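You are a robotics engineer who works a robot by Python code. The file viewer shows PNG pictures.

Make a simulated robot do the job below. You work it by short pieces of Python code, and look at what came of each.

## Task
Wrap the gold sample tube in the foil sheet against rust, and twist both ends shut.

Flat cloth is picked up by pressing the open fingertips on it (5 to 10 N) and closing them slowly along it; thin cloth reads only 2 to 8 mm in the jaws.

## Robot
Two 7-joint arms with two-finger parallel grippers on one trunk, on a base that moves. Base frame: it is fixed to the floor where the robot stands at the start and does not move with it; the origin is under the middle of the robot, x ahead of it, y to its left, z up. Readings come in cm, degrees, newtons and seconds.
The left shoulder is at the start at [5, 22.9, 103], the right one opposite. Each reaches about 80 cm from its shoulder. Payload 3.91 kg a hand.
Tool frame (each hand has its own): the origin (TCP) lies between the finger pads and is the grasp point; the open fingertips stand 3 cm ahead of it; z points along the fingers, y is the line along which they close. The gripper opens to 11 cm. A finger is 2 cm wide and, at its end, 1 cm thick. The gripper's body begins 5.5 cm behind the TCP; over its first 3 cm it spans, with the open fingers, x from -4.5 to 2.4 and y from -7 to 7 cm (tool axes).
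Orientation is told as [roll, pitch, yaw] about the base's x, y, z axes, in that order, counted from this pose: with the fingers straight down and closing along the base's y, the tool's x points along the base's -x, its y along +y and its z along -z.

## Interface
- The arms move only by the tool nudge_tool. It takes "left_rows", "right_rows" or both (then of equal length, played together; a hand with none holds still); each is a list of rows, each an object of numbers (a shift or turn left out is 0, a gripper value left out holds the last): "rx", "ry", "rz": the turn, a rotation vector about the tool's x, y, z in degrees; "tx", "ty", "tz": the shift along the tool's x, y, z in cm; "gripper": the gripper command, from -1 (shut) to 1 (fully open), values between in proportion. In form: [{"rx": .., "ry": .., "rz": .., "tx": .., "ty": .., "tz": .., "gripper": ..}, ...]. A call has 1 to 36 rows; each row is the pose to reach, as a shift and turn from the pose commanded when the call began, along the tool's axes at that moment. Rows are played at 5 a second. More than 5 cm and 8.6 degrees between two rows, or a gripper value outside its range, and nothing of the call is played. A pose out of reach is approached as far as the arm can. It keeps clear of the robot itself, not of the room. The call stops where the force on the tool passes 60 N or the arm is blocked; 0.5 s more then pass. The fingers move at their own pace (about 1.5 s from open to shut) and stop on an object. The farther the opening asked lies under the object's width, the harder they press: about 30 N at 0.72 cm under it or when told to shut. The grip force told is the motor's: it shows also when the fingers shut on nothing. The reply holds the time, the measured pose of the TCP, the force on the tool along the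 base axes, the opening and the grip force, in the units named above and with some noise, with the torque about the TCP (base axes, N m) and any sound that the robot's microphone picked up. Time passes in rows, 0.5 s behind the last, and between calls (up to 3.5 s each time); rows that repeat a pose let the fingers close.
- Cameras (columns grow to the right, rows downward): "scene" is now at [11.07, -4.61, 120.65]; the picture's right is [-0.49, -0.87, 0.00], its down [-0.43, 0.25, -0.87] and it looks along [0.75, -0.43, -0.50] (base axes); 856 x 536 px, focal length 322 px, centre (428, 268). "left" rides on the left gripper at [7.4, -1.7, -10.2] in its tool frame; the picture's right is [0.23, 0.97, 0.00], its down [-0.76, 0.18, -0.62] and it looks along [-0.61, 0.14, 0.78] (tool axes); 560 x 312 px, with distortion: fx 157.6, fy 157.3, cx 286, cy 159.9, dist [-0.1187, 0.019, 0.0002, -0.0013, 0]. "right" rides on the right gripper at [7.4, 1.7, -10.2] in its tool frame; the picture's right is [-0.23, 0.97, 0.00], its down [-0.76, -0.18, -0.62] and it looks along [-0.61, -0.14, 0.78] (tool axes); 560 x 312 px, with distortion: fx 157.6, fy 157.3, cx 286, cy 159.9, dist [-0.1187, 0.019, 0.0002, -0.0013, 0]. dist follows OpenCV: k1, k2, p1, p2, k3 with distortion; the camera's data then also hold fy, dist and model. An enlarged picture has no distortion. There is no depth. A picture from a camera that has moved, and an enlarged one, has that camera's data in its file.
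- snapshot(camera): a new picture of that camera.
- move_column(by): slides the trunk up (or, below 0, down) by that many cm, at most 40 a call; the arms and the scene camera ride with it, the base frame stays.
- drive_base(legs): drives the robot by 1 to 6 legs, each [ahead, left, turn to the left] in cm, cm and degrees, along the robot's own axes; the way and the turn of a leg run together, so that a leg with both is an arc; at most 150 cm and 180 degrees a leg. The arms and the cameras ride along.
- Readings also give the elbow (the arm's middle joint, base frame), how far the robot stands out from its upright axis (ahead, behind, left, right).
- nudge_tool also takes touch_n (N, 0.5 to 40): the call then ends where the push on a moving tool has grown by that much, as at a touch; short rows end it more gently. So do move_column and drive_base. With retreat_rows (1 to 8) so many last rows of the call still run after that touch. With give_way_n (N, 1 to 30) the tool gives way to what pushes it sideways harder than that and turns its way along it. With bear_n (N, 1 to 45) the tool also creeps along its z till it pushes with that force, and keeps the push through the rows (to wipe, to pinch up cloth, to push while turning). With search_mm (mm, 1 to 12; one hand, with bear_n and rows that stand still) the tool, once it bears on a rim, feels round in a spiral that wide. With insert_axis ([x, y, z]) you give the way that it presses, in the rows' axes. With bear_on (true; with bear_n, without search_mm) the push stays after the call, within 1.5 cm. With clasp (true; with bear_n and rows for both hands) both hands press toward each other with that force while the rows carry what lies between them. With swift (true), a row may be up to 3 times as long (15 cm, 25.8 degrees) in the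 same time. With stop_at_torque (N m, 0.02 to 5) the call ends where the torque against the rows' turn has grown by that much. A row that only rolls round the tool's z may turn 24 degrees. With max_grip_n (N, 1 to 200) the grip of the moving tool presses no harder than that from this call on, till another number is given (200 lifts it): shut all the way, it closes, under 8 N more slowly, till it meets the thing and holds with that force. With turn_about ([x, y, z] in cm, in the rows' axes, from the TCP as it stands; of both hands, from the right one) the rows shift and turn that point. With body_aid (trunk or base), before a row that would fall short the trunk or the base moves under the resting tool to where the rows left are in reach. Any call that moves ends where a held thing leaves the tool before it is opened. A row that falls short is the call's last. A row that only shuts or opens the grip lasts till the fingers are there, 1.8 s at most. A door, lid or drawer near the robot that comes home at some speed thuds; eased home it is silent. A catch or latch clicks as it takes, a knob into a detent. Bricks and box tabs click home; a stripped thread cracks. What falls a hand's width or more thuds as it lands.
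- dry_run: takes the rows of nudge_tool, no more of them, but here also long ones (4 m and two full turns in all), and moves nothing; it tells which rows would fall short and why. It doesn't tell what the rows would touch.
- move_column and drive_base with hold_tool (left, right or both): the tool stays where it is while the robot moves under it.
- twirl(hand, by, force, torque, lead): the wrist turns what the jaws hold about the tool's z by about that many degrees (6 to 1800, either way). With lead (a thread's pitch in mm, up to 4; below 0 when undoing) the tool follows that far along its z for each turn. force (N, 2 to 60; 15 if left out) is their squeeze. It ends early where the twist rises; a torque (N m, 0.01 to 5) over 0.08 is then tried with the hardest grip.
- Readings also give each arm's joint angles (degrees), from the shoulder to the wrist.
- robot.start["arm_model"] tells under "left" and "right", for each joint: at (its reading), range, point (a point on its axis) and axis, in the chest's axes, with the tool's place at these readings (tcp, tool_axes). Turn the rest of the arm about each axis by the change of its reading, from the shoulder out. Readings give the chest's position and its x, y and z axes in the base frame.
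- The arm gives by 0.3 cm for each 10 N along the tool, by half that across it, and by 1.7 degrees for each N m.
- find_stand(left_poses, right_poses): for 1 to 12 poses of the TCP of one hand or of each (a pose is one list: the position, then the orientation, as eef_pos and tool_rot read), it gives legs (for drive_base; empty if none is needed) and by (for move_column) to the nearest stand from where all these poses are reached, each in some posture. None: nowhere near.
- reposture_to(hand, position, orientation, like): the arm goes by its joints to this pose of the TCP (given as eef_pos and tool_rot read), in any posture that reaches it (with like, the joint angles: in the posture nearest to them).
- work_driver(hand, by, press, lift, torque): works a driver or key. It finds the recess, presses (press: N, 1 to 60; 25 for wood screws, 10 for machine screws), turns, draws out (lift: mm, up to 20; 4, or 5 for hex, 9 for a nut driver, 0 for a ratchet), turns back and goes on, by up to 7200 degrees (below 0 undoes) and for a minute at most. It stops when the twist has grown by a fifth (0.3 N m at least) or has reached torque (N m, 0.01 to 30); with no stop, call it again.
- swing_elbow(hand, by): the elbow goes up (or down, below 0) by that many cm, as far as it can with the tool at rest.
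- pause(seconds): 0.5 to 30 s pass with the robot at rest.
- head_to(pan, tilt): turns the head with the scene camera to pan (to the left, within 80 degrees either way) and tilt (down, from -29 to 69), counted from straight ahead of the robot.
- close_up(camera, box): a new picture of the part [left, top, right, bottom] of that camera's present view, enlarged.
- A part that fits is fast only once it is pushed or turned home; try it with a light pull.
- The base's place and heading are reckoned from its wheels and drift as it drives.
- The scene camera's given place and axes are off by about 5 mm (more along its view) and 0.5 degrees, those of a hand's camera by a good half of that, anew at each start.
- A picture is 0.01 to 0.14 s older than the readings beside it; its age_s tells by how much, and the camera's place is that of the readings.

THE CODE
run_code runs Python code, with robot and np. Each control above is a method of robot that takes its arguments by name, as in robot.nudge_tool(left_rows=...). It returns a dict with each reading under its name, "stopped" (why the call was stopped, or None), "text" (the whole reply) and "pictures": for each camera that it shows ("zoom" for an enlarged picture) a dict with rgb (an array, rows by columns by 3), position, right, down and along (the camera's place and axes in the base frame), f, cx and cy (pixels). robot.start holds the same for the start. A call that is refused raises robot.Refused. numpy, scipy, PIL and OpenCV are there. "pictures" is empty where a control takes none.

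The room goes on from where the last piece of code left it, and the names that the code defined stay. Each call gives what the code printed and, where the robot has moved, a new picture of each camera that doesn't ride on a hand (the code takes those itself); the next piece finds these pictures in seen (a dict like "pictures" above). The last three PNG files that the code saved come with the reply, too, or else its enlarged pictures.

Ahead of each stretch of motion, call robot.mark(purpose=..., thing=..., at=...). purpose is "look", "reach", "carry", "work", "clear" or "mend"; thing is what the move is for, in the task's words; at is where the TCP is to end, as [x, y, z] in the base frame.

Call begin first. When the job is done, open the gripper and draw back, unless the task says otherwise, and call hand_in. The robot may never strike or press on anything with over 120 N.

Request:
begin()

```text
The code runs in /workdir/runs/start0.
clock: 0.0
left_eef_pos: [41.58, -3.06, 110.06]
left_tool_rot: [0.0, 0.0, -0.1]
left_ft_force: [-0.2, -0.3, -0.2]
left_torque: [-0.01, 0.03, 0.01]
left_gripper_width: 11.0
left_grip_force: 0.2
left_joint angles: [113.1, 3.0, -71.1, 71.5, 107.4, -115.2, 76.3]
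left_elbow: [33.39, 22.47, 115.93]
right_eef_pos: [32.19, -35.6, 107.03]
right_tool_rot: [0.1, 0.0, 0.0]
right_ft_force: [0.1, -0.1, -0.8]
right_torque: [-0.01, 0.0, 0.04]
right_gripper_width: 11.01
right_grip_force: 0.0
right_joint angles: [-0.5, 117.9, 28.3, 111.0, -53.2, 102.5, -147.5]
right_elbow: [6.73, -49.94, 118.54]
trunk travel left (down, up): [-25.0, 25.3]
robot x, y, heading: [0.31, -0.23, 0.2]
stands out: [46.0, 29.5, 29.5, 57.2]
chest position: [0.1, 0.09, 102.97]
chest axes: [[1.0, 0.0, 0.0], [0.0, 1.0, 0.0], [0.0, 0.0, 1.0]]
head pan, tilt: [-29.5, 29.8]
at 0 s; pictures: scene
```

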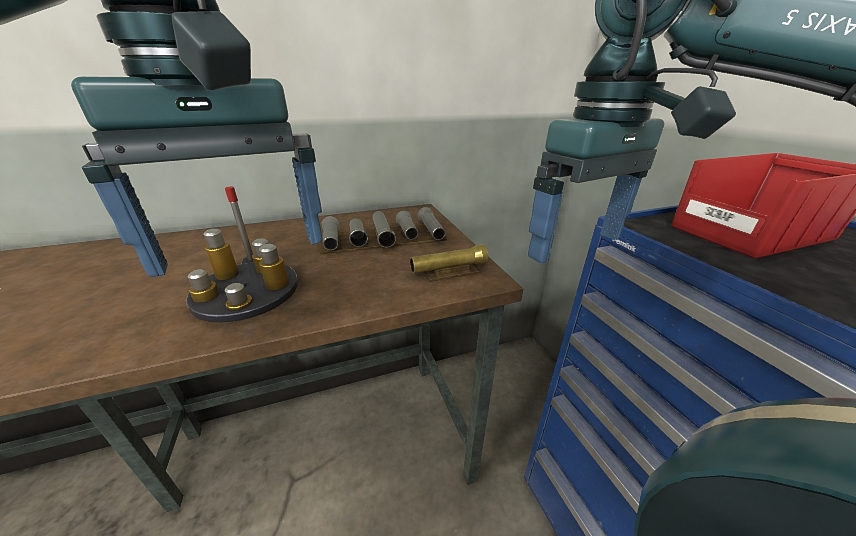

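```python
print(robot.start.keys())
print({k:v for k,v in robot.start.items() if k not in ('pictures','text')})
p=robot.start['pictures']['scene']; print({k:v for k,v in p.items() if k!='rgb'})
r=robot.close_up(camera='scene',box=[300,180,540,330])
print(r['text'])
for c in ['left','right']:
    r=robot.snapshot(camera=c); print(r['text'])
    from PIL import Image
    Image.fromarray(r['pictures'][c]['rgb']).save(c+'.png')
r=robot.close_up(camera='scene',box=[300,180,540,330])
Image.fromarray(r['pictures']['zoom']['rgb']).save('z.png')
```

```text
dict_keys(['stopped', 'text', 'clock', 'left_eef_pos', 'left_tool_rot', 'left_ft_force', 'left_torque', 'left_gripper_width', 'left_grip_force', 'left_joint angles', 'left_elbow', 'right_eef_pos', 'right_tool_rot', 'right_ft_force', 'right_torque', 'right_gripper_width', 'right_grip_force', 'right_joint angles', 'right_elbow', 'trunk travel left (down, up)', 'robot x, y, heading', 'stands out', 'chest position', 'chest axes', 'head pan, tilt', 'pictures', 'arm_model'])
{'stopped': None, 'clock': 0.0, 'left_eef_pos': [41.58, -3.06, 110.06], 'left_tool_rot': [0.0, 0.0, -0.1], 'left_ft_force': [-0.2, -0.3, -0.2], 'left_torque': [-0.01, 0.03, 0.01], 'left_gripper_width': 11.0, 'left_grip_force': 0.2, 'left_joint angles': [113.1, 3.0, -71.1, 71.5, 107.4, -115.2, 76.3], 'left_elbow': [33.39, 22.47, 115.93], 'right_eef_pos': [32.19, -35.6, 107.03], 'right_tool_rot': [0.1, 0.0, 0.0], 'right_ft_force': [0.1, -0.1, -0.8], 'right_torque': [-0.01, 0.0, 0.04], 'right_gripper_width': 11.01, 'right_grip_force': 0.0, 'right_joint angles': [-0.5, 117.9, 28.3, 111.0, -53.2, 102.5, -147.5], 'right_elbow': [6.73, -49.94, 118.54], 'trunk travel left (down, up)': [-25.0, 25.3], 'robot x, y, heading': [0.31, -0.23, 0.2], 'stands out': [46.0, 29.5,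 29.5, 57.2], 'chest position': [0.1, 0.09, 102.97], 'chest axes': [[1.0, 0.0, 0.0], [0.0, 1.0, 0.0], [0.0, 0.0, 1.0]], 'head pan, tilt': [-29.5, 29.8], 'arm_model': {'left': {'at': [113.06, 3.02, -71.1, 71.53, 107.39, -115.17, 76.31], 'range': [[-66.0, 170.0], [-23.0, 147.0], [-147.0, 147.0], [2.0, 144.0], [-164.0, 164.0], [-115.0, 115.0], [-172.0, 172.0]], 'point': [[5.0, 16.46, 0.0], [5.0, 22.9, 0.0], [13.54, 23.39, 3.64], [33.32, 22.65, 12.76], [37.17, 14.9, 17.39], [41.54, -3.04, 26.06], [41.54, -3.04, 20.56]], 'axis': [[0.0, -1.0, 0.0], [-0.3917, 0.0, 0.9201], [-0.9188, -0.0527, -0.3912], [0.3863, -0.3235, -0.8638], [-0.2142, 0.8794, -0.4252], [-0.9716, -0.2366, 0.0001], [0.0001, -0.0001, 1.0]], 'slides': [False, False, False, False, False, False, False], 'tcp': [41.54, -3.04, 7.06], 'tool_axes': [[-1.0, 0.0, 0.0001], [0.0, 1.0, 0.0001], [-0.0001, 0.0001, -1.0]]}, 'right': {'at': [-0.47, 117.95, 28.29, 110.96, -53.2, 102.5, -147.54], 'range': [[-66.0, 170.0], [-23.0, 147.0], [-147.0, 147.0], [2.0, 144.0], [-164.0, 164.0], [-115.0, 115.0], [-172.0, 172.0]], 'point': [[5.0, -16.46, 0.0], [5.0, -22.9, 0.0], [5.04, -31.12, 4.36], [6.89, -49.84, 15.35], [15.44, -46.31, 18.6], [32.25, -35.63, 23.01], [32.25, -35.63, 17.51]], 'axis': [[0.0, -1.0, 0.0], [-1.0, 0.0, 0.0083], [0.0039, -0.8834, 0.4686], [-0.4675, 0.4127, 0.7818], [0.8241, 0.5235, 0.2165], [-0.5362, 0.8441, 0.0], [0.0, 0.0, -1.0]], 'slides': [False, False, False, False, False, False, False], 'tcp': [32.25, -35.63, 4.01], 'tool_axes': [[-1.0, 0.0007, 0.0], [0.0007, 1.0, 0.0], [0.0, 0.0, -1.0]]}}}
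{'position': array([ 11.07,  -4.61, 120.65]), 'right': array([-0.4928, -0.8702,  0.    ]), 'down': array([-0.4328,  0.2451, -0.8675]), 'along': array([ 0.7549, -0.4275, -0.4974]), 'f': 321.6, 'cx': 428.0, 'cy': 268.0, 'age_s': 0.036}
3.57 times; it has an f, cx and cy of its own
taken
taken
at 0 s; pictures: left.png, right.png, z.png
```

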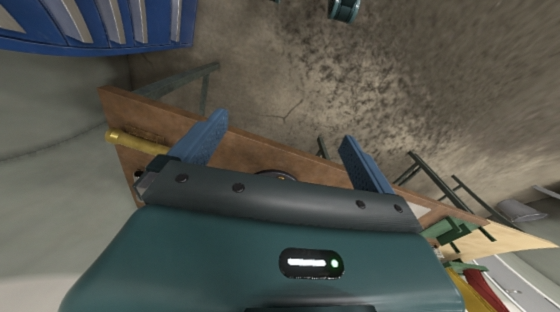

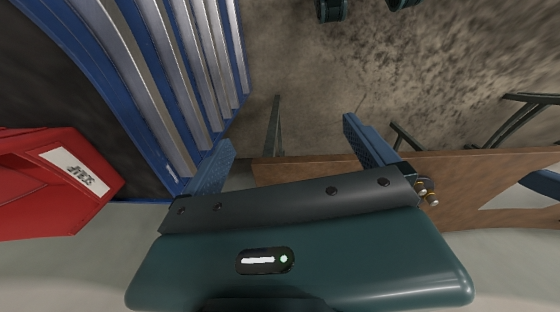

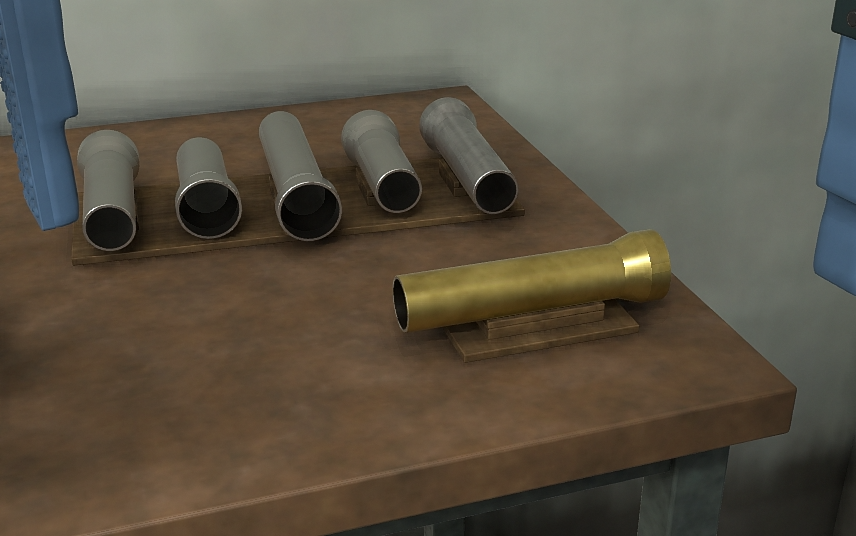

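```python
S0=robot.start['pictures']['scene']
Z0=r['pictures']['zoom']
robot.mark(purpose='look',thing='foil sheet',at=[41.6,-3.1,110])
r=robot.head_to(pan=22,tilt=32); print(r['text'])
```

```text
clock: 1.6
left_eef_pos: [41.58, -3.06, 110.06]
left_tool_rot: [0.0, 0.0, -0.1]
left_ft_force: [0.1, -1.2, 0.0]
left_torque: [0.04, 0.02, 0.0]
left_gripper_width: 11.0
left_grip_force: 0.1
left_joint angles: [113.1, 3.0, -71.1, 71.5, 107.4, -115.2, 76.3]
left_elbow: [33.39, 22.47, 115.93]
right_eef_pos: [32.19, -35.6, 107.03]
right_tool_rot: [0.1, 0.0, 0.0]
right_ft_force: [-0.5, -0.3, 1.1]
right_torque: [0.03, -0.02, 0.01]
right_gripper_width: 11.01
right_grip_force: 0.1
right_joint angles: [-0.5, 117.9, 28.3, 111.0, -53.2, 102.5, -147.5]
right_elbow: [6.79, -49.87, 118.38]
trunk travel left (down, up): [-25.0, 25.3]
robot x, y, heading: [0.31, -0.23, 0.2]
stands out: [46.0, 29.5, 29.5, 57.2]
chest position: [0.1, 0.09, 102.97]
chest axes: [[1.0, 0.0, 0.0], [0.0, 1.0, 0.0], [0.0, 0.0, 1.0]]
head pan, tilt: [22.1, 32.1]
at 2 s; pictures: scene
```

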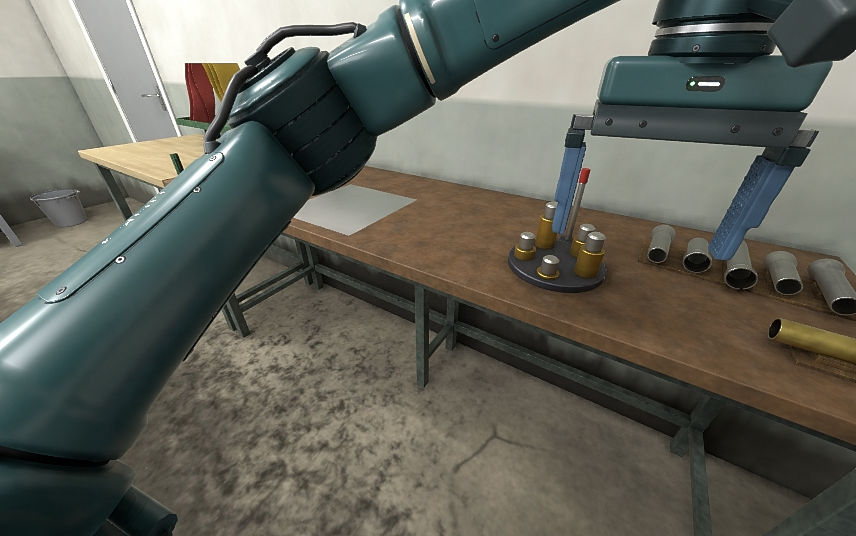

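```python
S1=seen['scene']
print({k:v for k,v in S1.items() if k!='rgb'})
r=robot.close_up(camera='scene',box=[260,150,460,275]); Z1=r['pictures']['zoom']
Image.fromarray(Z1['rgb']).save('z.png')
r=robot.close_up(camera='scene',box=[616,200,856,400]); Z2=r['pictures']['zoom']
Image.fromarray(Z2['rgb']).save('z2.png')
import cv2
def ray(p,u,v):
    if 'dist' in p and p['dist'] is not None:
        K=np.array([[p['f'],0,p['cx']],[0,p.get('fy',p['f']),p['cy']],[0,0,1]])
        x,y=cv2.undistortPointsIter(np.array([[[u,v]]],float),K,np.array(p['dist'],float),None,None,(3,100,1e-9))[0,0]
    else:
        x=(u-p['cx'])/p['f'];y=(v-p['cy'])/p['f']
    d=np.array(p['along'])+x*np.array(p['right'])+y*np.array(p['down'])
    return np.array(p['position'],float),d/np.linalg.norm(d)
def onz(p,u,v,z):
    o,d=ray(p,u,v); return o+d*(z-o[2])/d[2]
def tri(*obs):
    A=np.zeros((3,3));b=np.zeros(3);R=[]
    for p,u,v in obs:
        o,d=ray(p,u,v);M=np.eye(3)-np.outer(d,d);A+=M;b+=M@o;R.append((o,M))
    x=np.linalg.solve(A,b)
    return x,[round(float(np.linalg.norm(M@(x-o))),2) for o,M in R]
def proj(p,X):
    X=np.array(X,float)-np.array(p['position'])
    c=np.array([X@p['right'],X@p['down'],X@p['along']])
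    if 'dist' in p and p['dist'] is not None:
        K=np.array([[p['f'],0,p['cx']],[0,p.get('fy',p['f']),p['cy']],[0,0,1]])
        return cv2.projectPoints(c[None],np.zeros(3),np.zeros(3),K,np.array(p['dist'],float))[0][0,0]
    return np.array([p['cx']+p['f']*c[0]/c[2],p['cy']+p['f']*c[1]/c[2]])
L0=robot.snapshot(camera='left')['pictures']['left']; R0=robot.snapshot(camera='right')['pictures']['right']
print({k:v for k,v in L0.items() if k!='rgb'})
print('corner',tri((S0,522,290),(L0,98,88),(R0,251,163)))
print('corner',tri((S0,522,290),(L0,98,88)))
print('corner',tri((S0,522,290),(R0,251,163)))
```

```text
{'position': array([ 11.5 ,   3.48, 120.29]), 'right': array([ 0.3755, -0.9268,  0.    ]), 'down': array([-0.492 , -0.1993, -0.8475]), 'along': array([ 0.7854,  0.3182, -0.5309]), 'f': 321.6, 'cx': 428.0, 'cy': 268.0, 'age_s': 0.038}
{'position': array([ 34.17,  -4.71, 120.36]), 'right': array([-2.268e-01,  9.740e-01, -2.000e-04]), 'down': array([0.7612, 0.1774, 0.6238]), 'along': array([ 0.6076,  0.1414, -0.7816]), 'f': 157.6, 'cx': 286.0, 'cy': 159.9, 'fy': 157.3, 'dist': array([-0.1187,  0.019 ,  0.0002, -0.0013,  0.    ]), 'model': 'radial', 'age_s': 0.036}
corner (array([ 51.37830537, -50.69862857,  81.9609272 ]), [0.08, 0.27, 0.33])
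corner (array([ 51.79640395, -51.22741097,  81.66249483]), [0.03, 0.03])
corner (array([ 50.8349968 , -50.29572697,  82.38299658]), [0.14, 0.14])
at 2 s; pictures: z.png, z2.png
```

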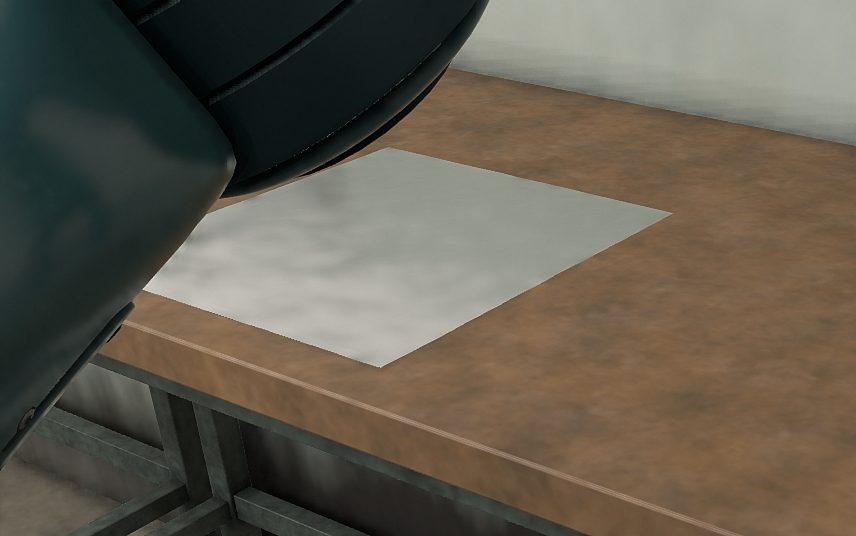

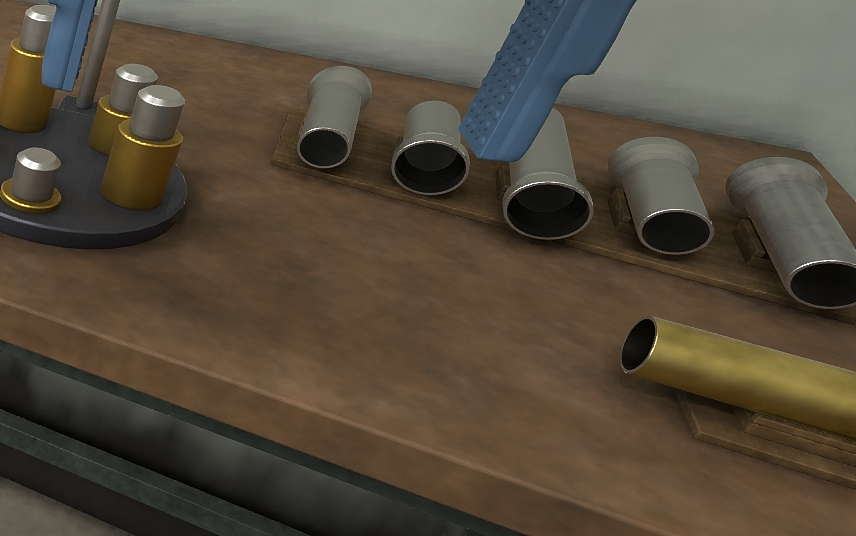

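```python
np.set_printoptions(precision=2,suppress=True)
H=82
print('foil',[onz(Z1,*q,H) for q in [(381,367),(672,213),(388,148),(143,290),(208,211)]])
print('edge',[onz(Z1,*q,H) for q in [(127,321),(735,533)]],[onz(S0,*q,H) for q in [(0,398),(522,290),(430,204),(0,251)]])
print('back', [onz(Z1,*q,H) for q in [(452,69),(856,146)]])
print('tube end',tri((Z0,401,303),(Z2,639,346)))
print('tube end',tri((Z0,401,303),(Z2,639,346),(L0,175,153)))
for z in (85,86): print(z,onz(Z0,401,303,z),onz(Z0,660,263,z),onz(Z2,639,346,z))
print('rest',[onz(Z0,*q,H+.6) for q in [(465,357),(639,324),(447,331)]])
print('plate',[onz(S0,*q,H+1) for q in [(187,300),(297,275),(235,315)]])
for p in (Z0,Z2): print({k:v for k,v in p.items() if k!='rgb'})
r=robot.close_up(camera='left',box=[80,90,200,180]); Image.fromarray(r['pictures']['zoom']['rgb']).save('z.png');ZL=r['pictures']['zoom']
r=robot.close_up(camera='right',box=[400,130,560,240]); Image.fromarray(r['pictures']['zoom']['rgb']).save('z2.png');ZR=r['pictures']['zoom']
```

```text
foil [array([75.32, 52.1 , 82.  ]), array([107.24,  46.29,  82.  ]), array([112.89,  76.53,  82.  ]), array([79.32, 74.38, 82.  ]), array([93.79, 80.7 , 82.  ])]
edge [array([74.8 , 71.71, 82.  ]), array([66.01, 24.69, 82.  ])] [array([67.39, 33.2 , 82.  ]), array([ 51.42, -50.78,  82.  ]), array([110.8 , -61.94,  82.  ]), array([133.78,  56.82,  82.  ])]
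back [array([138.39,  85.46,  82.  ]), array([129.18,  37.87,  82.  ])]
tube end (array([ 63.72, -30.73,  87.57]), [0.18, 0.18])
tube end (array([ 65.38, -31.06,  86.38]), [0.58, 0.69, 1.21])
85 [ 68.18 -32.9   85.  ] [ 64.47 -50.71  85.  ] [ 67.45 -33.23  85.  ]
86 [ 66.58 -32.1   86.  ] [ 62.98 -49.41  86.  ] [ 65.87 -32.19  86.  ]
rest [array([ 63.89, -35.13,  82.6 ]), array([ 61.8 , -47.13,  82.6 ]), array([ 67.23, -35.71,  82.6 ])]
plate [array([80.8 , 11.45, 83.  ]), array([80.07, -9.55, 83.  ]), array([70.63,  3.26, 83.  ])]
{'position': array([ 11.07,  -4.61, 120.65]), 'right': array([-0.49, -0.87,  0.  ]), 'down': array([-0.43,  0.25, -0.87]), 'along': array([ 0.75, -0.43, -0.5 ]), 'f': 1146.9, 'cx': 456.5, 'cy': 314.4, 'age_s': 0.036}
{'position': array([ 11.5 ,   3.48, 120.29]), 'right': array([ 0.38, -0.93,  0.  ]), 'down': array([-0.49, -0.2 , -0.85]), 'along': array([ 0.79,  0.32, -0.53]), 'f': 861.8, 'cx': -291.0, 'cy': 182.2, 'age_s': 0.038}
at 2 s; pictures: z.png, z2.png
```

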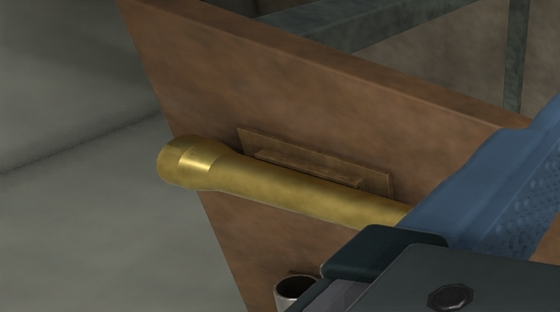

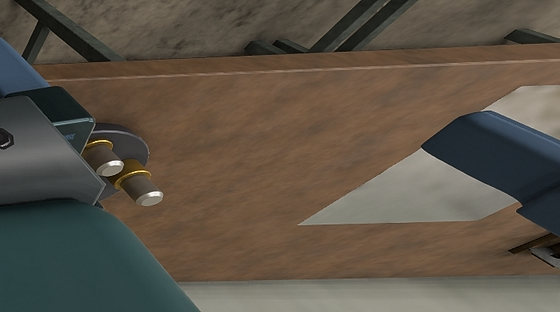

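```python
from scipy.spatial.transform import Rotation as Rot, Slerp
RD=np.diag([-1.,1,-1])
def rpy2R(a): return Rot.from_euler('xyz',a,degrees=True).as_matrix()@RD
def R2rpy(R): return Rot.from_matrix(R@RD.T).as_euler('xyz',degrees=True)
def rot(ax,deg): 
    ax=np.array(ax,float); return Rot.from_rotvec(ax/np.linalg.norm(ax)*np.radians(deg)).as_matrix()
AM=robot.start['arm_model']
def fk(hand,q,all=False):
    m=AM[hand];R=np.eye(3);t=np.zeros(3);pts=[];axs=[]
    for i in range(7):
        p=np.array(m['point'][i]);a=np.array(m['axis'][i]);
        pts.append(R@p+t);axs.append(R@a)
        Ri=rot(a,q[i]-m['at'][i]); t=R@(p-Ri@p)+t; R=R@Ri
    P=R@np.array(m['tcp'])+t; RR=R@np.array(m['tool_axes']).T
    return (P,RR,np.array(pts),np.array(axs)) if all else (P,RR)
print('cab floor',onz(S0,527,483,0),onz(S0,556,535,0))
c,e=tri((S0,599,218),(R0,187,204)); print('cab top corner',c,e)
print('cab top edge',onz(S0,856,345,c[2]),onz(S0,680,207,c[2]))
print('legs',onz(S0,470,483,0),onz(S0,175,511,0),onz(S1,422,388,0),onz(S1,243,336,0))
th=np.radians(-10.8)
n=np.array([np.cos(th),np.sin(th),0]);vv=np.array([-np.sin(th),np.cos(th),0])
for X in [onz(S0,527,483,0),onz(S0,556,535,0),c,onz(S0,856,345,c[2]),onz(S0,470,483,0),onz(S0,175,511,0),onz(S1,422,388,0),onz(S1,243,336,0)]: print(X@n-60,X@vv,X[2])
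for yaw in (79,-101):
    print(robot.find_stand(right_poses=[[65.5,-41,87,0,0,yaw],[65.5,-41,97,0,0,yaw]])['text'])
```

```text
cab floor [ 46.22 -64.13   0.  ] [ 30.83 -61.13   0.  ]
cab top corner [ 43.77 -57.98 100.01] [0.5, 0.5]
cab top edge [ 10.94 -49.3  100.01] [ 39.02 -76.28 100.01]
legs [ 56.   -46.86   0.  ] [96.42 41.67  0.  ] [95.96 40.56  0.  ] [ 90.33 140.56   0.  ]
-2.583017234426798 -54.337385769632434 0.0
-18.260545534827955 -54.26518100416881 0.0
-6.145228488337459 -48.75488686238876 100.01103038984364
-40.018660682201485 -46.381579290817434 100.01103038984364
3.788601510930107 -35.53827882525681 0.0
26.90214204791036 59.003524182747014 0.0
26.661749428433623 57.82196439133419 1.4210854715202004e-14
2.394387966977 154.99476687931877 0.0
legs: [[15.0, -7.5, 0.0]]
by: 0.0
legs: [[15.0, -7.5, 0.0]]
by: 0.0
at 2 s; pictures: scene
```

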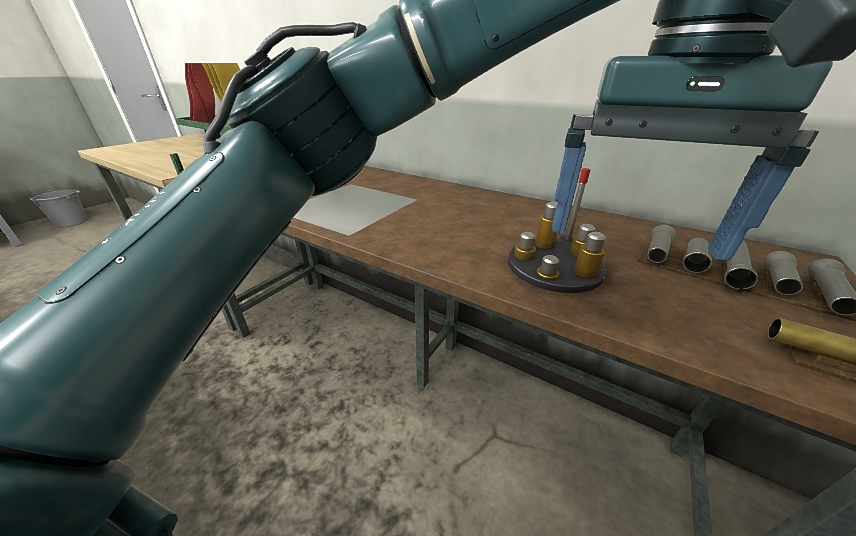

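```python
for q in [(752,258),(673,225)]:
    X=onz(S0,*q,100); print('bin',X@n-60,X@vv)
robot.mark(purpose='reach',thing='gold sample tube',at=[43.9,-41.5,107])
r=robot.drive_base(legs=[[18.8,2.0,-11.0]]); 
r=robot.head_to(pan=-30,tilt=36); print(r['text'])
def zoom(cam,box,name=None):
    p=robot.close_up(camera=cam,box=list(box))['pictures']['zoom']
    if name: Image.fromarray(p['rgb']).save(name+'.png')
    return p
def snap(cam,name=None):
    p=robot.snapshot(camera=cam)['pictures'][cam]
    if name: Image.fromarray(p['rgb']).save(name+'.png')
    return p
S2=snap('scene')
c=proj(S2,[65,-41,85]);print(c)
Z3=zoom('scene',[c[0]-85,c[1]-53,c[0]+85,c[1]+53],'z')
R1=snap('right','right');L1=snap('left','left')
```

```text
bin -25.748913206023026 -56.78175597941521
bin -13.608266344646623 -57.75166314602863
clock: 4.6
left_eef_pos: [58.57, -11.07, 110.08]
left_tool_rot: [0.0, 0.0, -11.7]
left_ft_force: [0.6, 0.3, -0.5]
left_torque: [0.01, -0.01, 0.01]
left_gripper_width: 11.0
left_grip_force: 0.1
left_joint angles: [113.1, 3.0, -71.1, 71.5, 107.4, -115.2, 76.3]
left_elbow: [55.71, 15.54, 115.45]
right_eef_pos: [42.91, -41.08, 107.0]
right_tool_rot: [0.1, 0.0, -11.7]
right_ft_force: [0.9, -0.2, -1.4]
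right_torque: [0.01, -0.03, -0.04]
right_gripper_width: 11.01
right_grip_force: 0.1
right_joint angles: [-0.5, 117.9, 28.3, 111.0, -53.2, 102.5, -147.5]
right_elbow: [15.08, -49.92, 118.02]
trunk travel left (down, up): [-25.0, 25.3]
robot x, y, heading: [18.25, 0.66, -11.6]
stands out: [46.0, 29.5, 29.5, 57.2]
chest position: [18.48, 0.2, 103.03]
chest axes: [[0.9795, -0.2015, 0.0], [0.2015, 0.9795, 0.0], [0.0, 0.0, 1.0]]
head pan, tilt: [-30.1, 35.9]
[435.06 259.63]
at 5 s; pictures: scene, z.png, right.png, left.png
```

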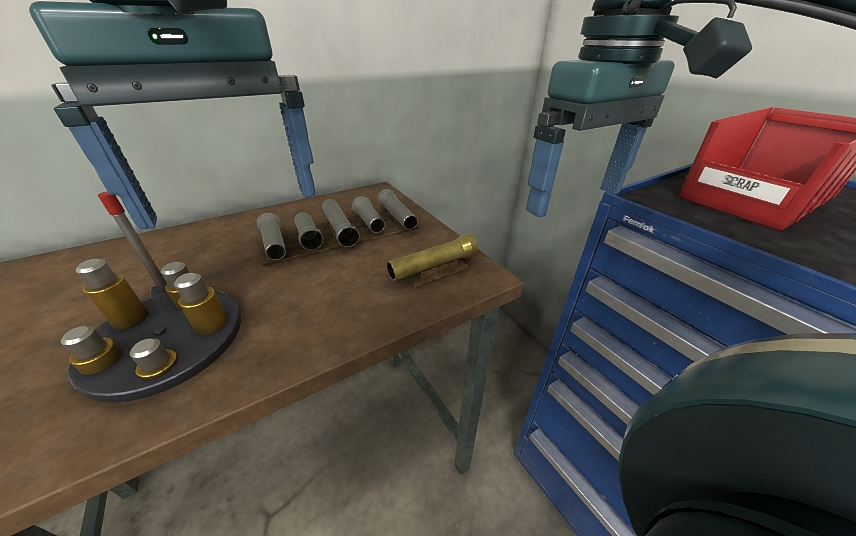

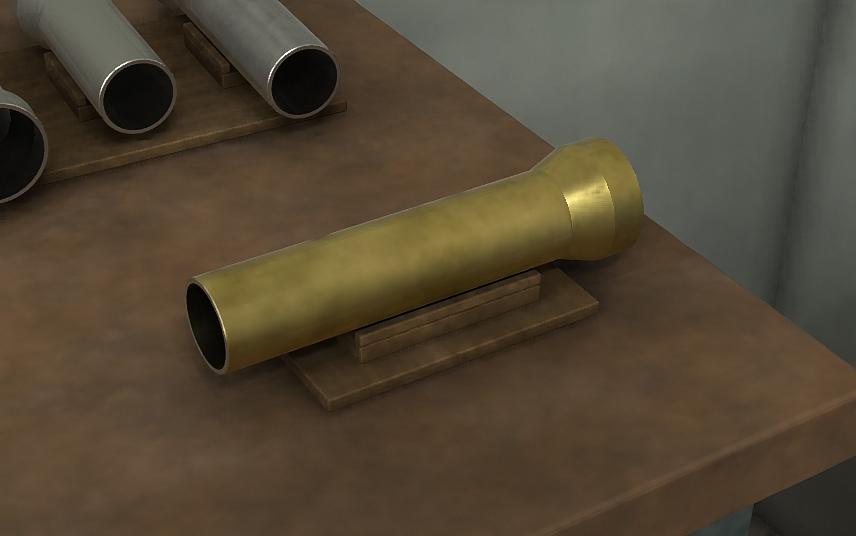

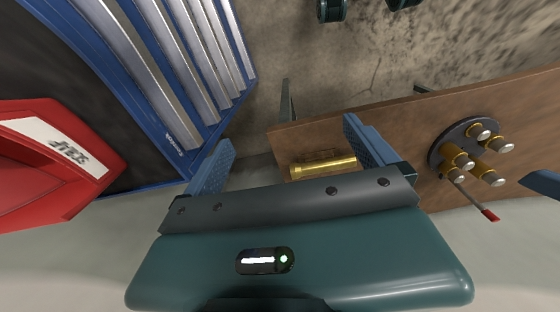

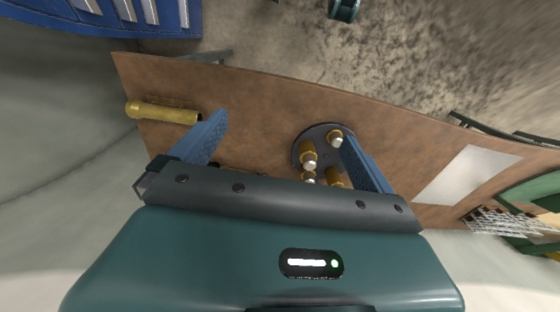

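```python
ZR1=zoom('right',[262,115,372,195],'z')
ZL1=zoom('left',[100,45,220,135],'z2')
ZL2=zoom('left',[400,120,560,240],'z3')
```

```text
at 5 s; pictures: z.png, z2.png, z3.png
```

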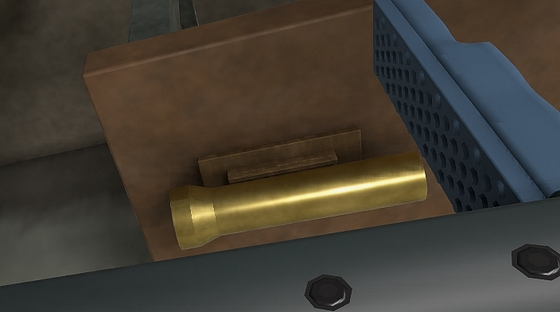

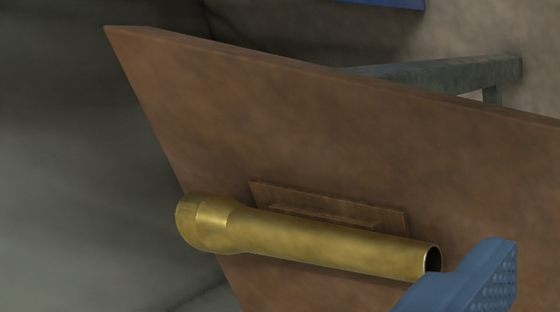

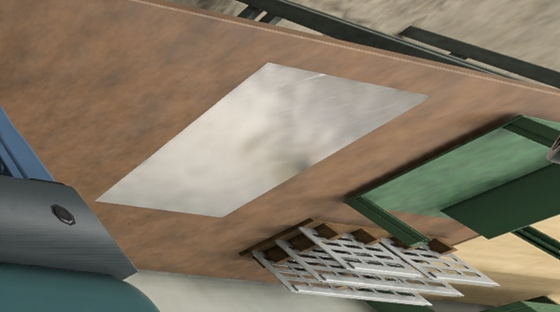

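```python
print('corner',tri((S2,524,282),(ZR1,84,75),(ZL1,104,27)))
print('rest a',tri((Z3,328,402),(ZR1,360,130),(ZL1,404,213)))
print('rest b',tri((Z3,598,302),(ZR1,198,160),(ZL1,250,181)))
print('cheek a',tri((Z3,359,337),(ZR1,336,162)))
print('cheek b',tri((Z3,540,275),(ZR1,228,181)))
e1=tri((Z3,207,325),(ZR1,424,176),(ZL1,432,265)); print('end1',e1)
e2=tri((Z3,615,195),(ZR1,177,225),(ZL1,190,218)); print('end2',e2)
print(np.linalg.norm(e1[0]-e2[0]))
print('diam',99/Z3['f']*np.linalg.norm(e1[0]-Z3['position']), 119/Z3['f']*np.linalg.norm(e2[0]-Z3['position']))
print('diam',48/ZR1['f']*np.linalg.norm(e1[0]-ZR1['position']), 61/ZR1['f']*np.linalg.norm(e2[0]-ZR1['position']))
F=[onz(ZL2,*q,82) for q in [(268,62),(431,96),(221,217),(95,201)]]
print(F,[np.linalg.norm(F[i]-F[i-1]) for i in range(4)])
print(tri((ZL2,268,62),(Z1,381,367)),tri((ZL2,95,201),(Z1,672,213)),tri((ZL2,221,217),(Z1,388,148)))
```

```text
corner (array([ 51.3 , -50.38,  82.68]), [0.26, 0.12, 0.16])
rest a (array([ 63.31, -34.57,  82.86]), [0.11, 0.09, 0.19])
rest b (array([ 60.9 , -46.04,  83.05]), [0.19, 0.01, 0.18])
cheek a (array([ 64.3 , -36.93,  84.2 ]), [0.03, 0.03])
cheek b (array([ 62.46, -44.45,  84.47]), [0.06, 0.06])
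end1 (array([ 66.49, -31.78,  85.98]), [0.06, 0.04, 0.09])
end2 (array([ 62.87, -48.82,  86.39]), [0.35, 0.32, 0.1])
17.422447630397258
diam 3.4858562131561683 4.715057764120654
diam 3.612467117100993 4.4092494770313255
[array([73.  , 51.14, 82.  ]), array([77.99, 79.8 , 82.  ]), array([108.87,  74.1 ,  82.  ]), array([104.19,  45.59,  82.  ])] [np.float64(31.67806870959038), np.float64(29.092890970463582), np.float64(31.399839327316386), np.float64(28.89084766722579)]
(array([72.54, 49.84, 83.27]), [0.41, 0.41]) (array([102.71,  44.11,  83.45]), [0.39, 0.39]) (array([107.85,  72.72,  83.3 ]), [0.63, 0.63])
at 5 s; pictures: none, as the robot has not moved
```

```python
ST={}
def upd(r):
    ST.update({k:v for k,v in r.items() if k not in('pictures','text')}); return r
upd(r)
def pose(h): return np.array(ST[h+'_eef_pos'],float),rpy2R(ST[h+'_tool_rot'])
def g_of(w): return float(np.clip(w/5.5-1,-1,1))
def brief(r,hs=('left','right')):
    print('t',r['clock'],'stopped',r['stopped'])
    for h in hs:
        print(h,r[h+'_eef_pos'],r[h+'_tool_rot'],'F',r[h+'_ft_force'],'T',r[h+'_torque'],'w',r[h+'_gripper_width'],'gf',r[h+'_grip_force'],'q',r[h+'_joint angles'],'el',r[h+'_elbow'])
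    known=('clock','left_','right_','trunk travel','robot x','stands out','chest','head pan')
    for l in r['text'].split('\n'):
        if not l.startswith(known): print('  >',l)
def torows(base,poses):
    p0,R0=base;rows=[]
    for P,R,w in poses:
        t=R0.T@(np.array(P)-p0); rv=np.degrees(Rot.from_matrix(R0.T@R).as_rotvec())
        d=dict(tx=t[0],ty=t[1],tz=t[2],rx=rv[0],ry=rv[1],rz=rv[2])
        if w is not None: d['gripper']=g_of(w)
        rows.append({k:round(float(v),3) for k,v in d.items()})
    return rows
from scipy.interpolate import PchipInterpolator
def path(start,wps,w0=None):
    "wps: (nrows,P,R,w); smooth through the points"
    ts=np.cumsum([0]+[w[0] for w in wps]);Ps=[start[0]]+[np.array(w[1],float) for w in wps];Rs=[start[1]]+[w[2] for w in wps]
    f=PchipInterpolator(ts,np.array(Ps));sl=Slerp(ts,Rot.from_matrix(np.array(Rs)))
    out=[];ws=[w0]+[w[3] for w in wps]
    for t in range(1,ts[-1]+1):
        i=np.searchsorted(ts,t)
        a,b=ws[i-1],ws[i]
        w=b if (a is None or b is None) else a+(b-a)*(t-ts[i-1])/(ts[i]-ts[i-1])
        out.append((f(t),sl(t).as_matrix(),w))
    return out
CMD={}
def base(h): return CMD.get(h) or pose(h)
def run(dry=False,**kw):
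    args={};ends={}
    for h in('left','right'):
        if h in kw:
            ps=kw.pop(h);args[h+'_rows']=torows(base(h),ps);ends[h]=(np.array(ps[-1][0],float),ps[-1][1])
    if dry:
        r=robot.dry_run(**args);print(r['text']);return r
    r=upd(robot.nudge_tool(**args,**kw))
    for h in ends:
        if r['stopped'] or np.linalg.norm(pose(h)[0]-ends[h][0])>1.0 or 'bear_n' in kw or 'give_way_n' in kw: CMD.pop(h,None)
        else: CMD[h]=ends[h]
    brief(r,tuple(ends));return r
def rob(x,y,z):
    X,Y,h=ST['robot x, y, heading'];return np.array([X,Y,0])+rot([0,0,1],h)@np.array([x,y,z],float)
ax=e1[0]-e2[0];tyaw=np.degrees(np.arctan2(ax[1],ax[0]))-90;print(tyaw)
TC=np.array([64.65,-40.5,86.1])
Rg=rpy2R([0,0,-101.8])
pr=path(base('right'),[(12,TC+[0,0,10.5],Rg,7.0)],11)
pl=path(base('left'),[(12,rob(36,30,108),rpy2R([0,0,-11.7]),None)])
run(dry=True,right=pr,left=pl)
```

```text
-11.983081723820646
every row is in reach
at 5 s; pictures: scene
```

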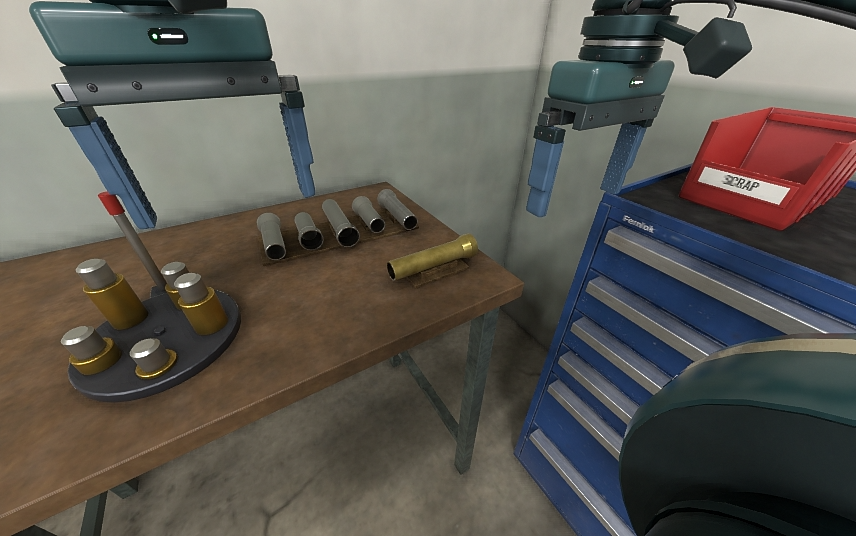

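```python
robot.mark(purpose='reach',thing='gold sample tube',at=[64.65,-40.5,88.0])
r=run(right=pr,left=pl)
R2=snap('right','right'); ZR2=zoom('right',[190,60,370,200],'z')
S3=snap('scene');c=proj(S3,[64.6,-40.5,89]);Z4=zoom('scene',[c[0]-110,c[1]-69,c[0]+110,c[1]+69],'z2')
```

```text
t 7.5 stopped None
left [59.47, 22.87, 108.19] [-0.1, -0.1, -11.8] F [0.0, 1.2, 0.9] T [-0.02, -0.01, -0.03] w 11.0 gf 0.0 q [133.7, 63.0, -96.7, 106.9, 119.9, -114.3, 49.2] el [44.7, 45.2, 113.68]
right [64.82, -40.39, 96.72] [-0.3, 0.0, -101.9] F [0.5, -0.5, 1.0] T [0.0, 0.0, 0.01] w 6.96 gf 0.1 q [-48.3, 143.9, 41.2, 75.2, -52.6, 81.2, -68.1] el [35.22, -44.28, 118.83]
  > left joints allow a turn about the tool's z of: [220.0, -130.0]
  > right joints allow a turn about the tool's z of: [240.0, -110.0]
at 7 s; pictures: scene, right.png, z.png, z2.png
```

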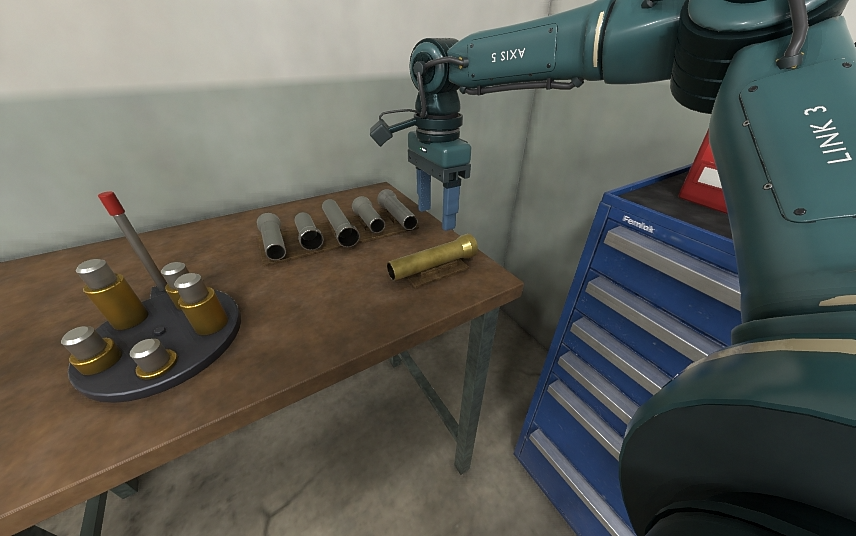

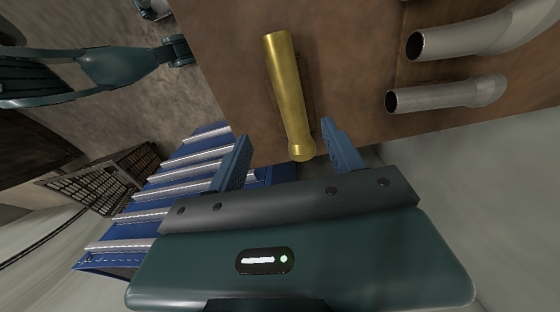

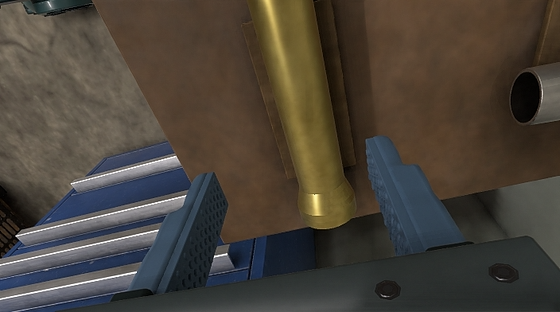

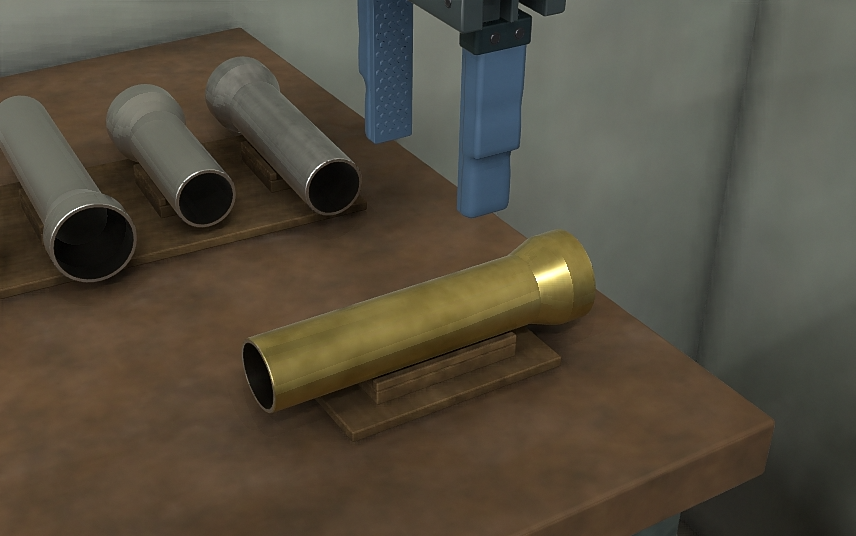

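```python
ZR3=zoom('right',[200,15,380,175])
def overlay(p,curves,name,scale=1):
    im=np.ascontiguousarray(p['rgb'].copy())
    if scale!=1: im=cv2.resize(im,None,fx=scale,fy=scale,interpolation=cv2.INTER_CUBIC)
    for c in curves:
        pts=np.array([proj(p,X) for X in c])*scale
        if len(pts)==1: cv2.circle(im,tuple(int(round(v)) for v in pts[0]),3,(255,0,0),1)
        else: cv2.polylines(im,[np.round(pts*8).astype(np.int32)],False,(255,0,0),1,cv2.LINE_AA,3)
    Image.fromarray(im).save(name+'.png')
def circ(c,a,r):
    a=np.array(a,float)/np.linalg.norm(a);b=np.cross(a,[0,0,1.]);b/=np.linalg.norm(b);d=np.cross(a,b)
    return [np.array(c)+r*(np.cos(t)*b+np.sin(t)*d) for t in np.linspace(0,2*np.pi,33)]
def tubem(a,b):
    a=np.array(a);b=np.array(b);d=(b-a)/np.linalg.norm(b-a)
    return [circ(a,d,1.75),circ(b,d,2.25),circ(b-1.4*d,d,2.25),circ(b-3*d,d,1.75),[a,b]]
A=np.array([66.49,-31.78,86.0]);B=np.array([62.87,-48.82,86.0])
Pp,Rp=pose('right')
tips=[[Pp+Rp@np.array([sx,sy*3.48,3.0]) for sx in(-1,1)] for sy in(-1,1)]
overlay(ZR3,tubem(A,B)+tips,'z',2);overlay(Z4,tubem(A,B)+tips,'z2')
```

```text
at 7 s; pictures: z.png, z2.png
```

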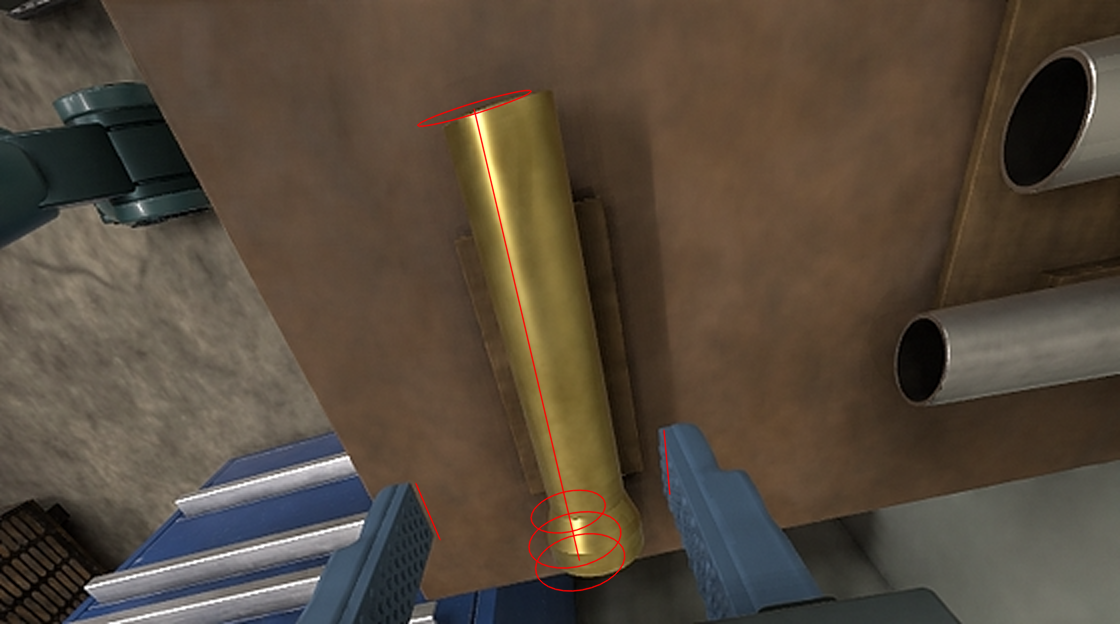

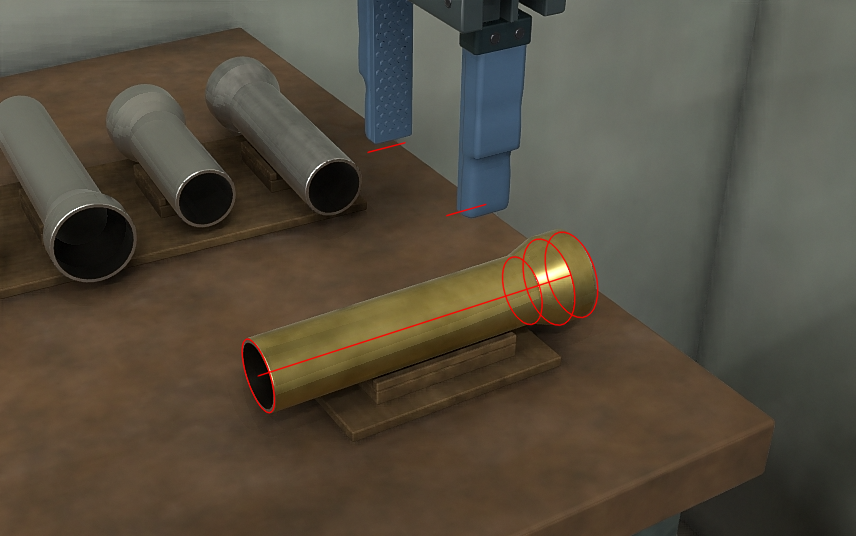

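```python
print(tri((Z4,259,375),(ZR3,249.5,54)))
print(tri((Z4,259,375),(ZR3,249.5,54),(ZR1,424,176),(ZL1,432,265)))
print(tri((ZR3,249.5,54),(ZR1,424,176)))
print(tri((Z4,568,275),(ZR3,298,268),(ZR1,177,225)))
print('rest',tri((Z4,353,433),(ZR3,228,121),(ZR1,360,130)),tri((Z4,560,358),(ZR3,264,247),(ZR1,198,160)))
for z in(85.3,85.6,86):print(onz(ZR3,249.5,54,z),onz(ZR3,298,268,z))
```

```text
(array([ 67.1 , -32.15,  85.51]), [0.11, 0.11])
(array([ 66.9 , -31.97,  85.58]), [0.17, 0.28, 0.24, 0.25])
(array([ 67.14, -31.87,  85.37]), [0.18, 0.18])
(array([ 63.85, -49.05,  85.28]), [0.53, 0.63, 0.34])
rest (array([ 63.57, -34.71,  82.72]), [0.16, 0.12, 0.11]) (array([ 61.16, -46.2 ,  82.75]), [0.27, 0.2, 0.1])
[ 67.16 -32.04  85.3 ] [ 64.05 -48.29  85.3 ]
[ 67.17 -32.06  85.6 ] [ 64.1  -48.09  85.6 ]
[ 67.18 -32.09  86.  ] [ 64.17 -47.81  86.  ]
at 7 s; pictures: none, as the robot has not moved
```

```python
Rg=rpy2R([0,0,-101.3]);G=np.array([65.35,-40.55,87.5])
ps=path(base('right'),[(3,G+[0,0,3.5],Rg,7),(3,G,Rg,6.5)],7)
r=run(right=ps,touch_n=8)
if not r['stopped']:
    r=run(right=[(G,Rg,0)]*2,max_grip_n=25)
R3=snap('right','right');Z4=zoom('scene',[c[0]-110,c[1]-69,c[0]+110,c[1]+69],'z2')
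```

```text
t 11.5 stopped None
right [65.56, -40.66, 87.49] [0.0, 0.1, -101.3] F [-1.2, 0.1, -1.0] T [-0.04, 0.0, -0.02] w 6.5 gf 0.1 q [-56.6, 143.7, 38.4, 77.8, -55.5, 69.7, -67.6] el [37.19, -44.88, 116.08]
  > right joints allow a turn about the tool's z of: [240.0, -110.0]
t 12.9 stopped None
right [65.48, -40.65, 87.47] [0.0, 0.1, -101.3] F [0.2, -0.2, 0.3] T [0.03, 0.03, 0.02] w 3.49 gf 24.2 q [-56.7, 143.9, 38.4, 77.7, -55.4, 69.7, -67.6] el [37.14, -44.54, 116.0]
  > right joints allow a turn about the tool's z of: [240.0, -110.0]
at 13 s; pictures: scene, right.png, z2.png
```

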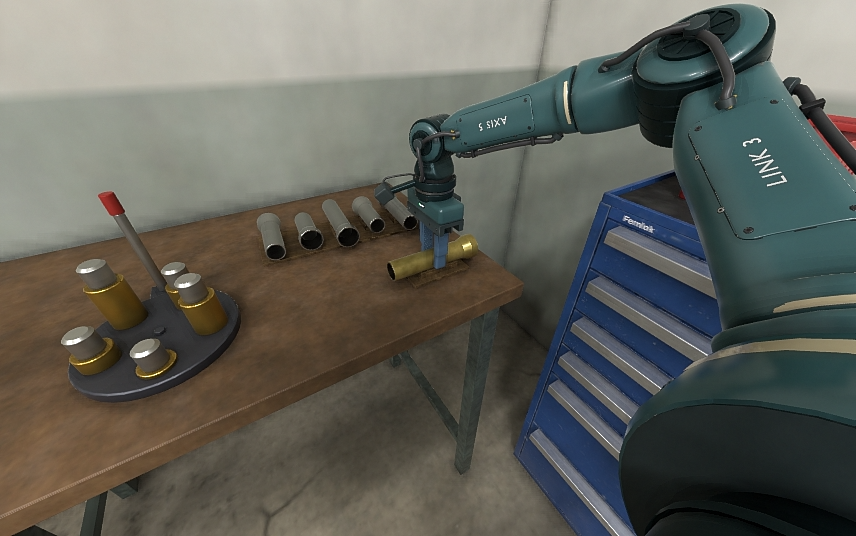

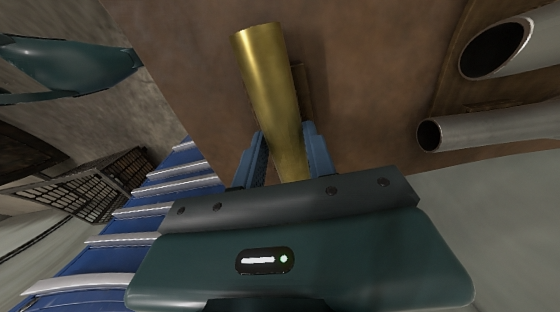

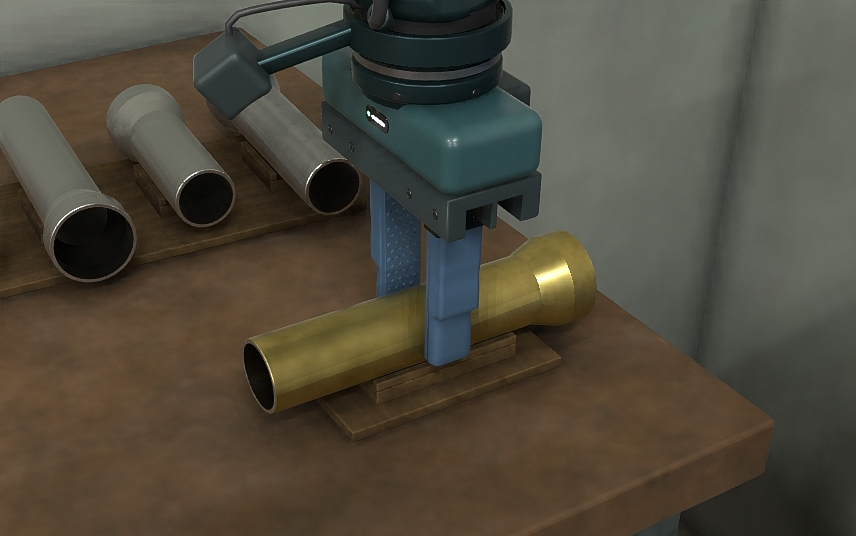

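```python
robot.mark(purpose='carry',thing='gold sample tube',at=list(rob(44,-18,102)))
ps=path(base('right'),[(3,G+[0,0,5],Rg,0),(7,rob(44,-18,102),Rg,0)],0)
r=run(right=ps)
r=upd(robot.head_to(pan=42,tilt=32))
L3=snap('left','left');R4=snap('right','right')
```

```text
t 15.4 stopped None
right [57.34, -26.0, 102.29] [0.0, 0.1, -101.3] F [0.7, -0.5, -3.4] T [0.04, 0.02, 0.0] w 3.49 gf 24.0 q [-41.2, 143.8, 58.4, 98.6, -52.6, 86.8, -40.2] el [32.99, -43.44, 121.57]
  > right joints allow a turn about the tool's z of: [210.0, -140.0]
at 17 s; pictures: scene, left.png, right.png
```

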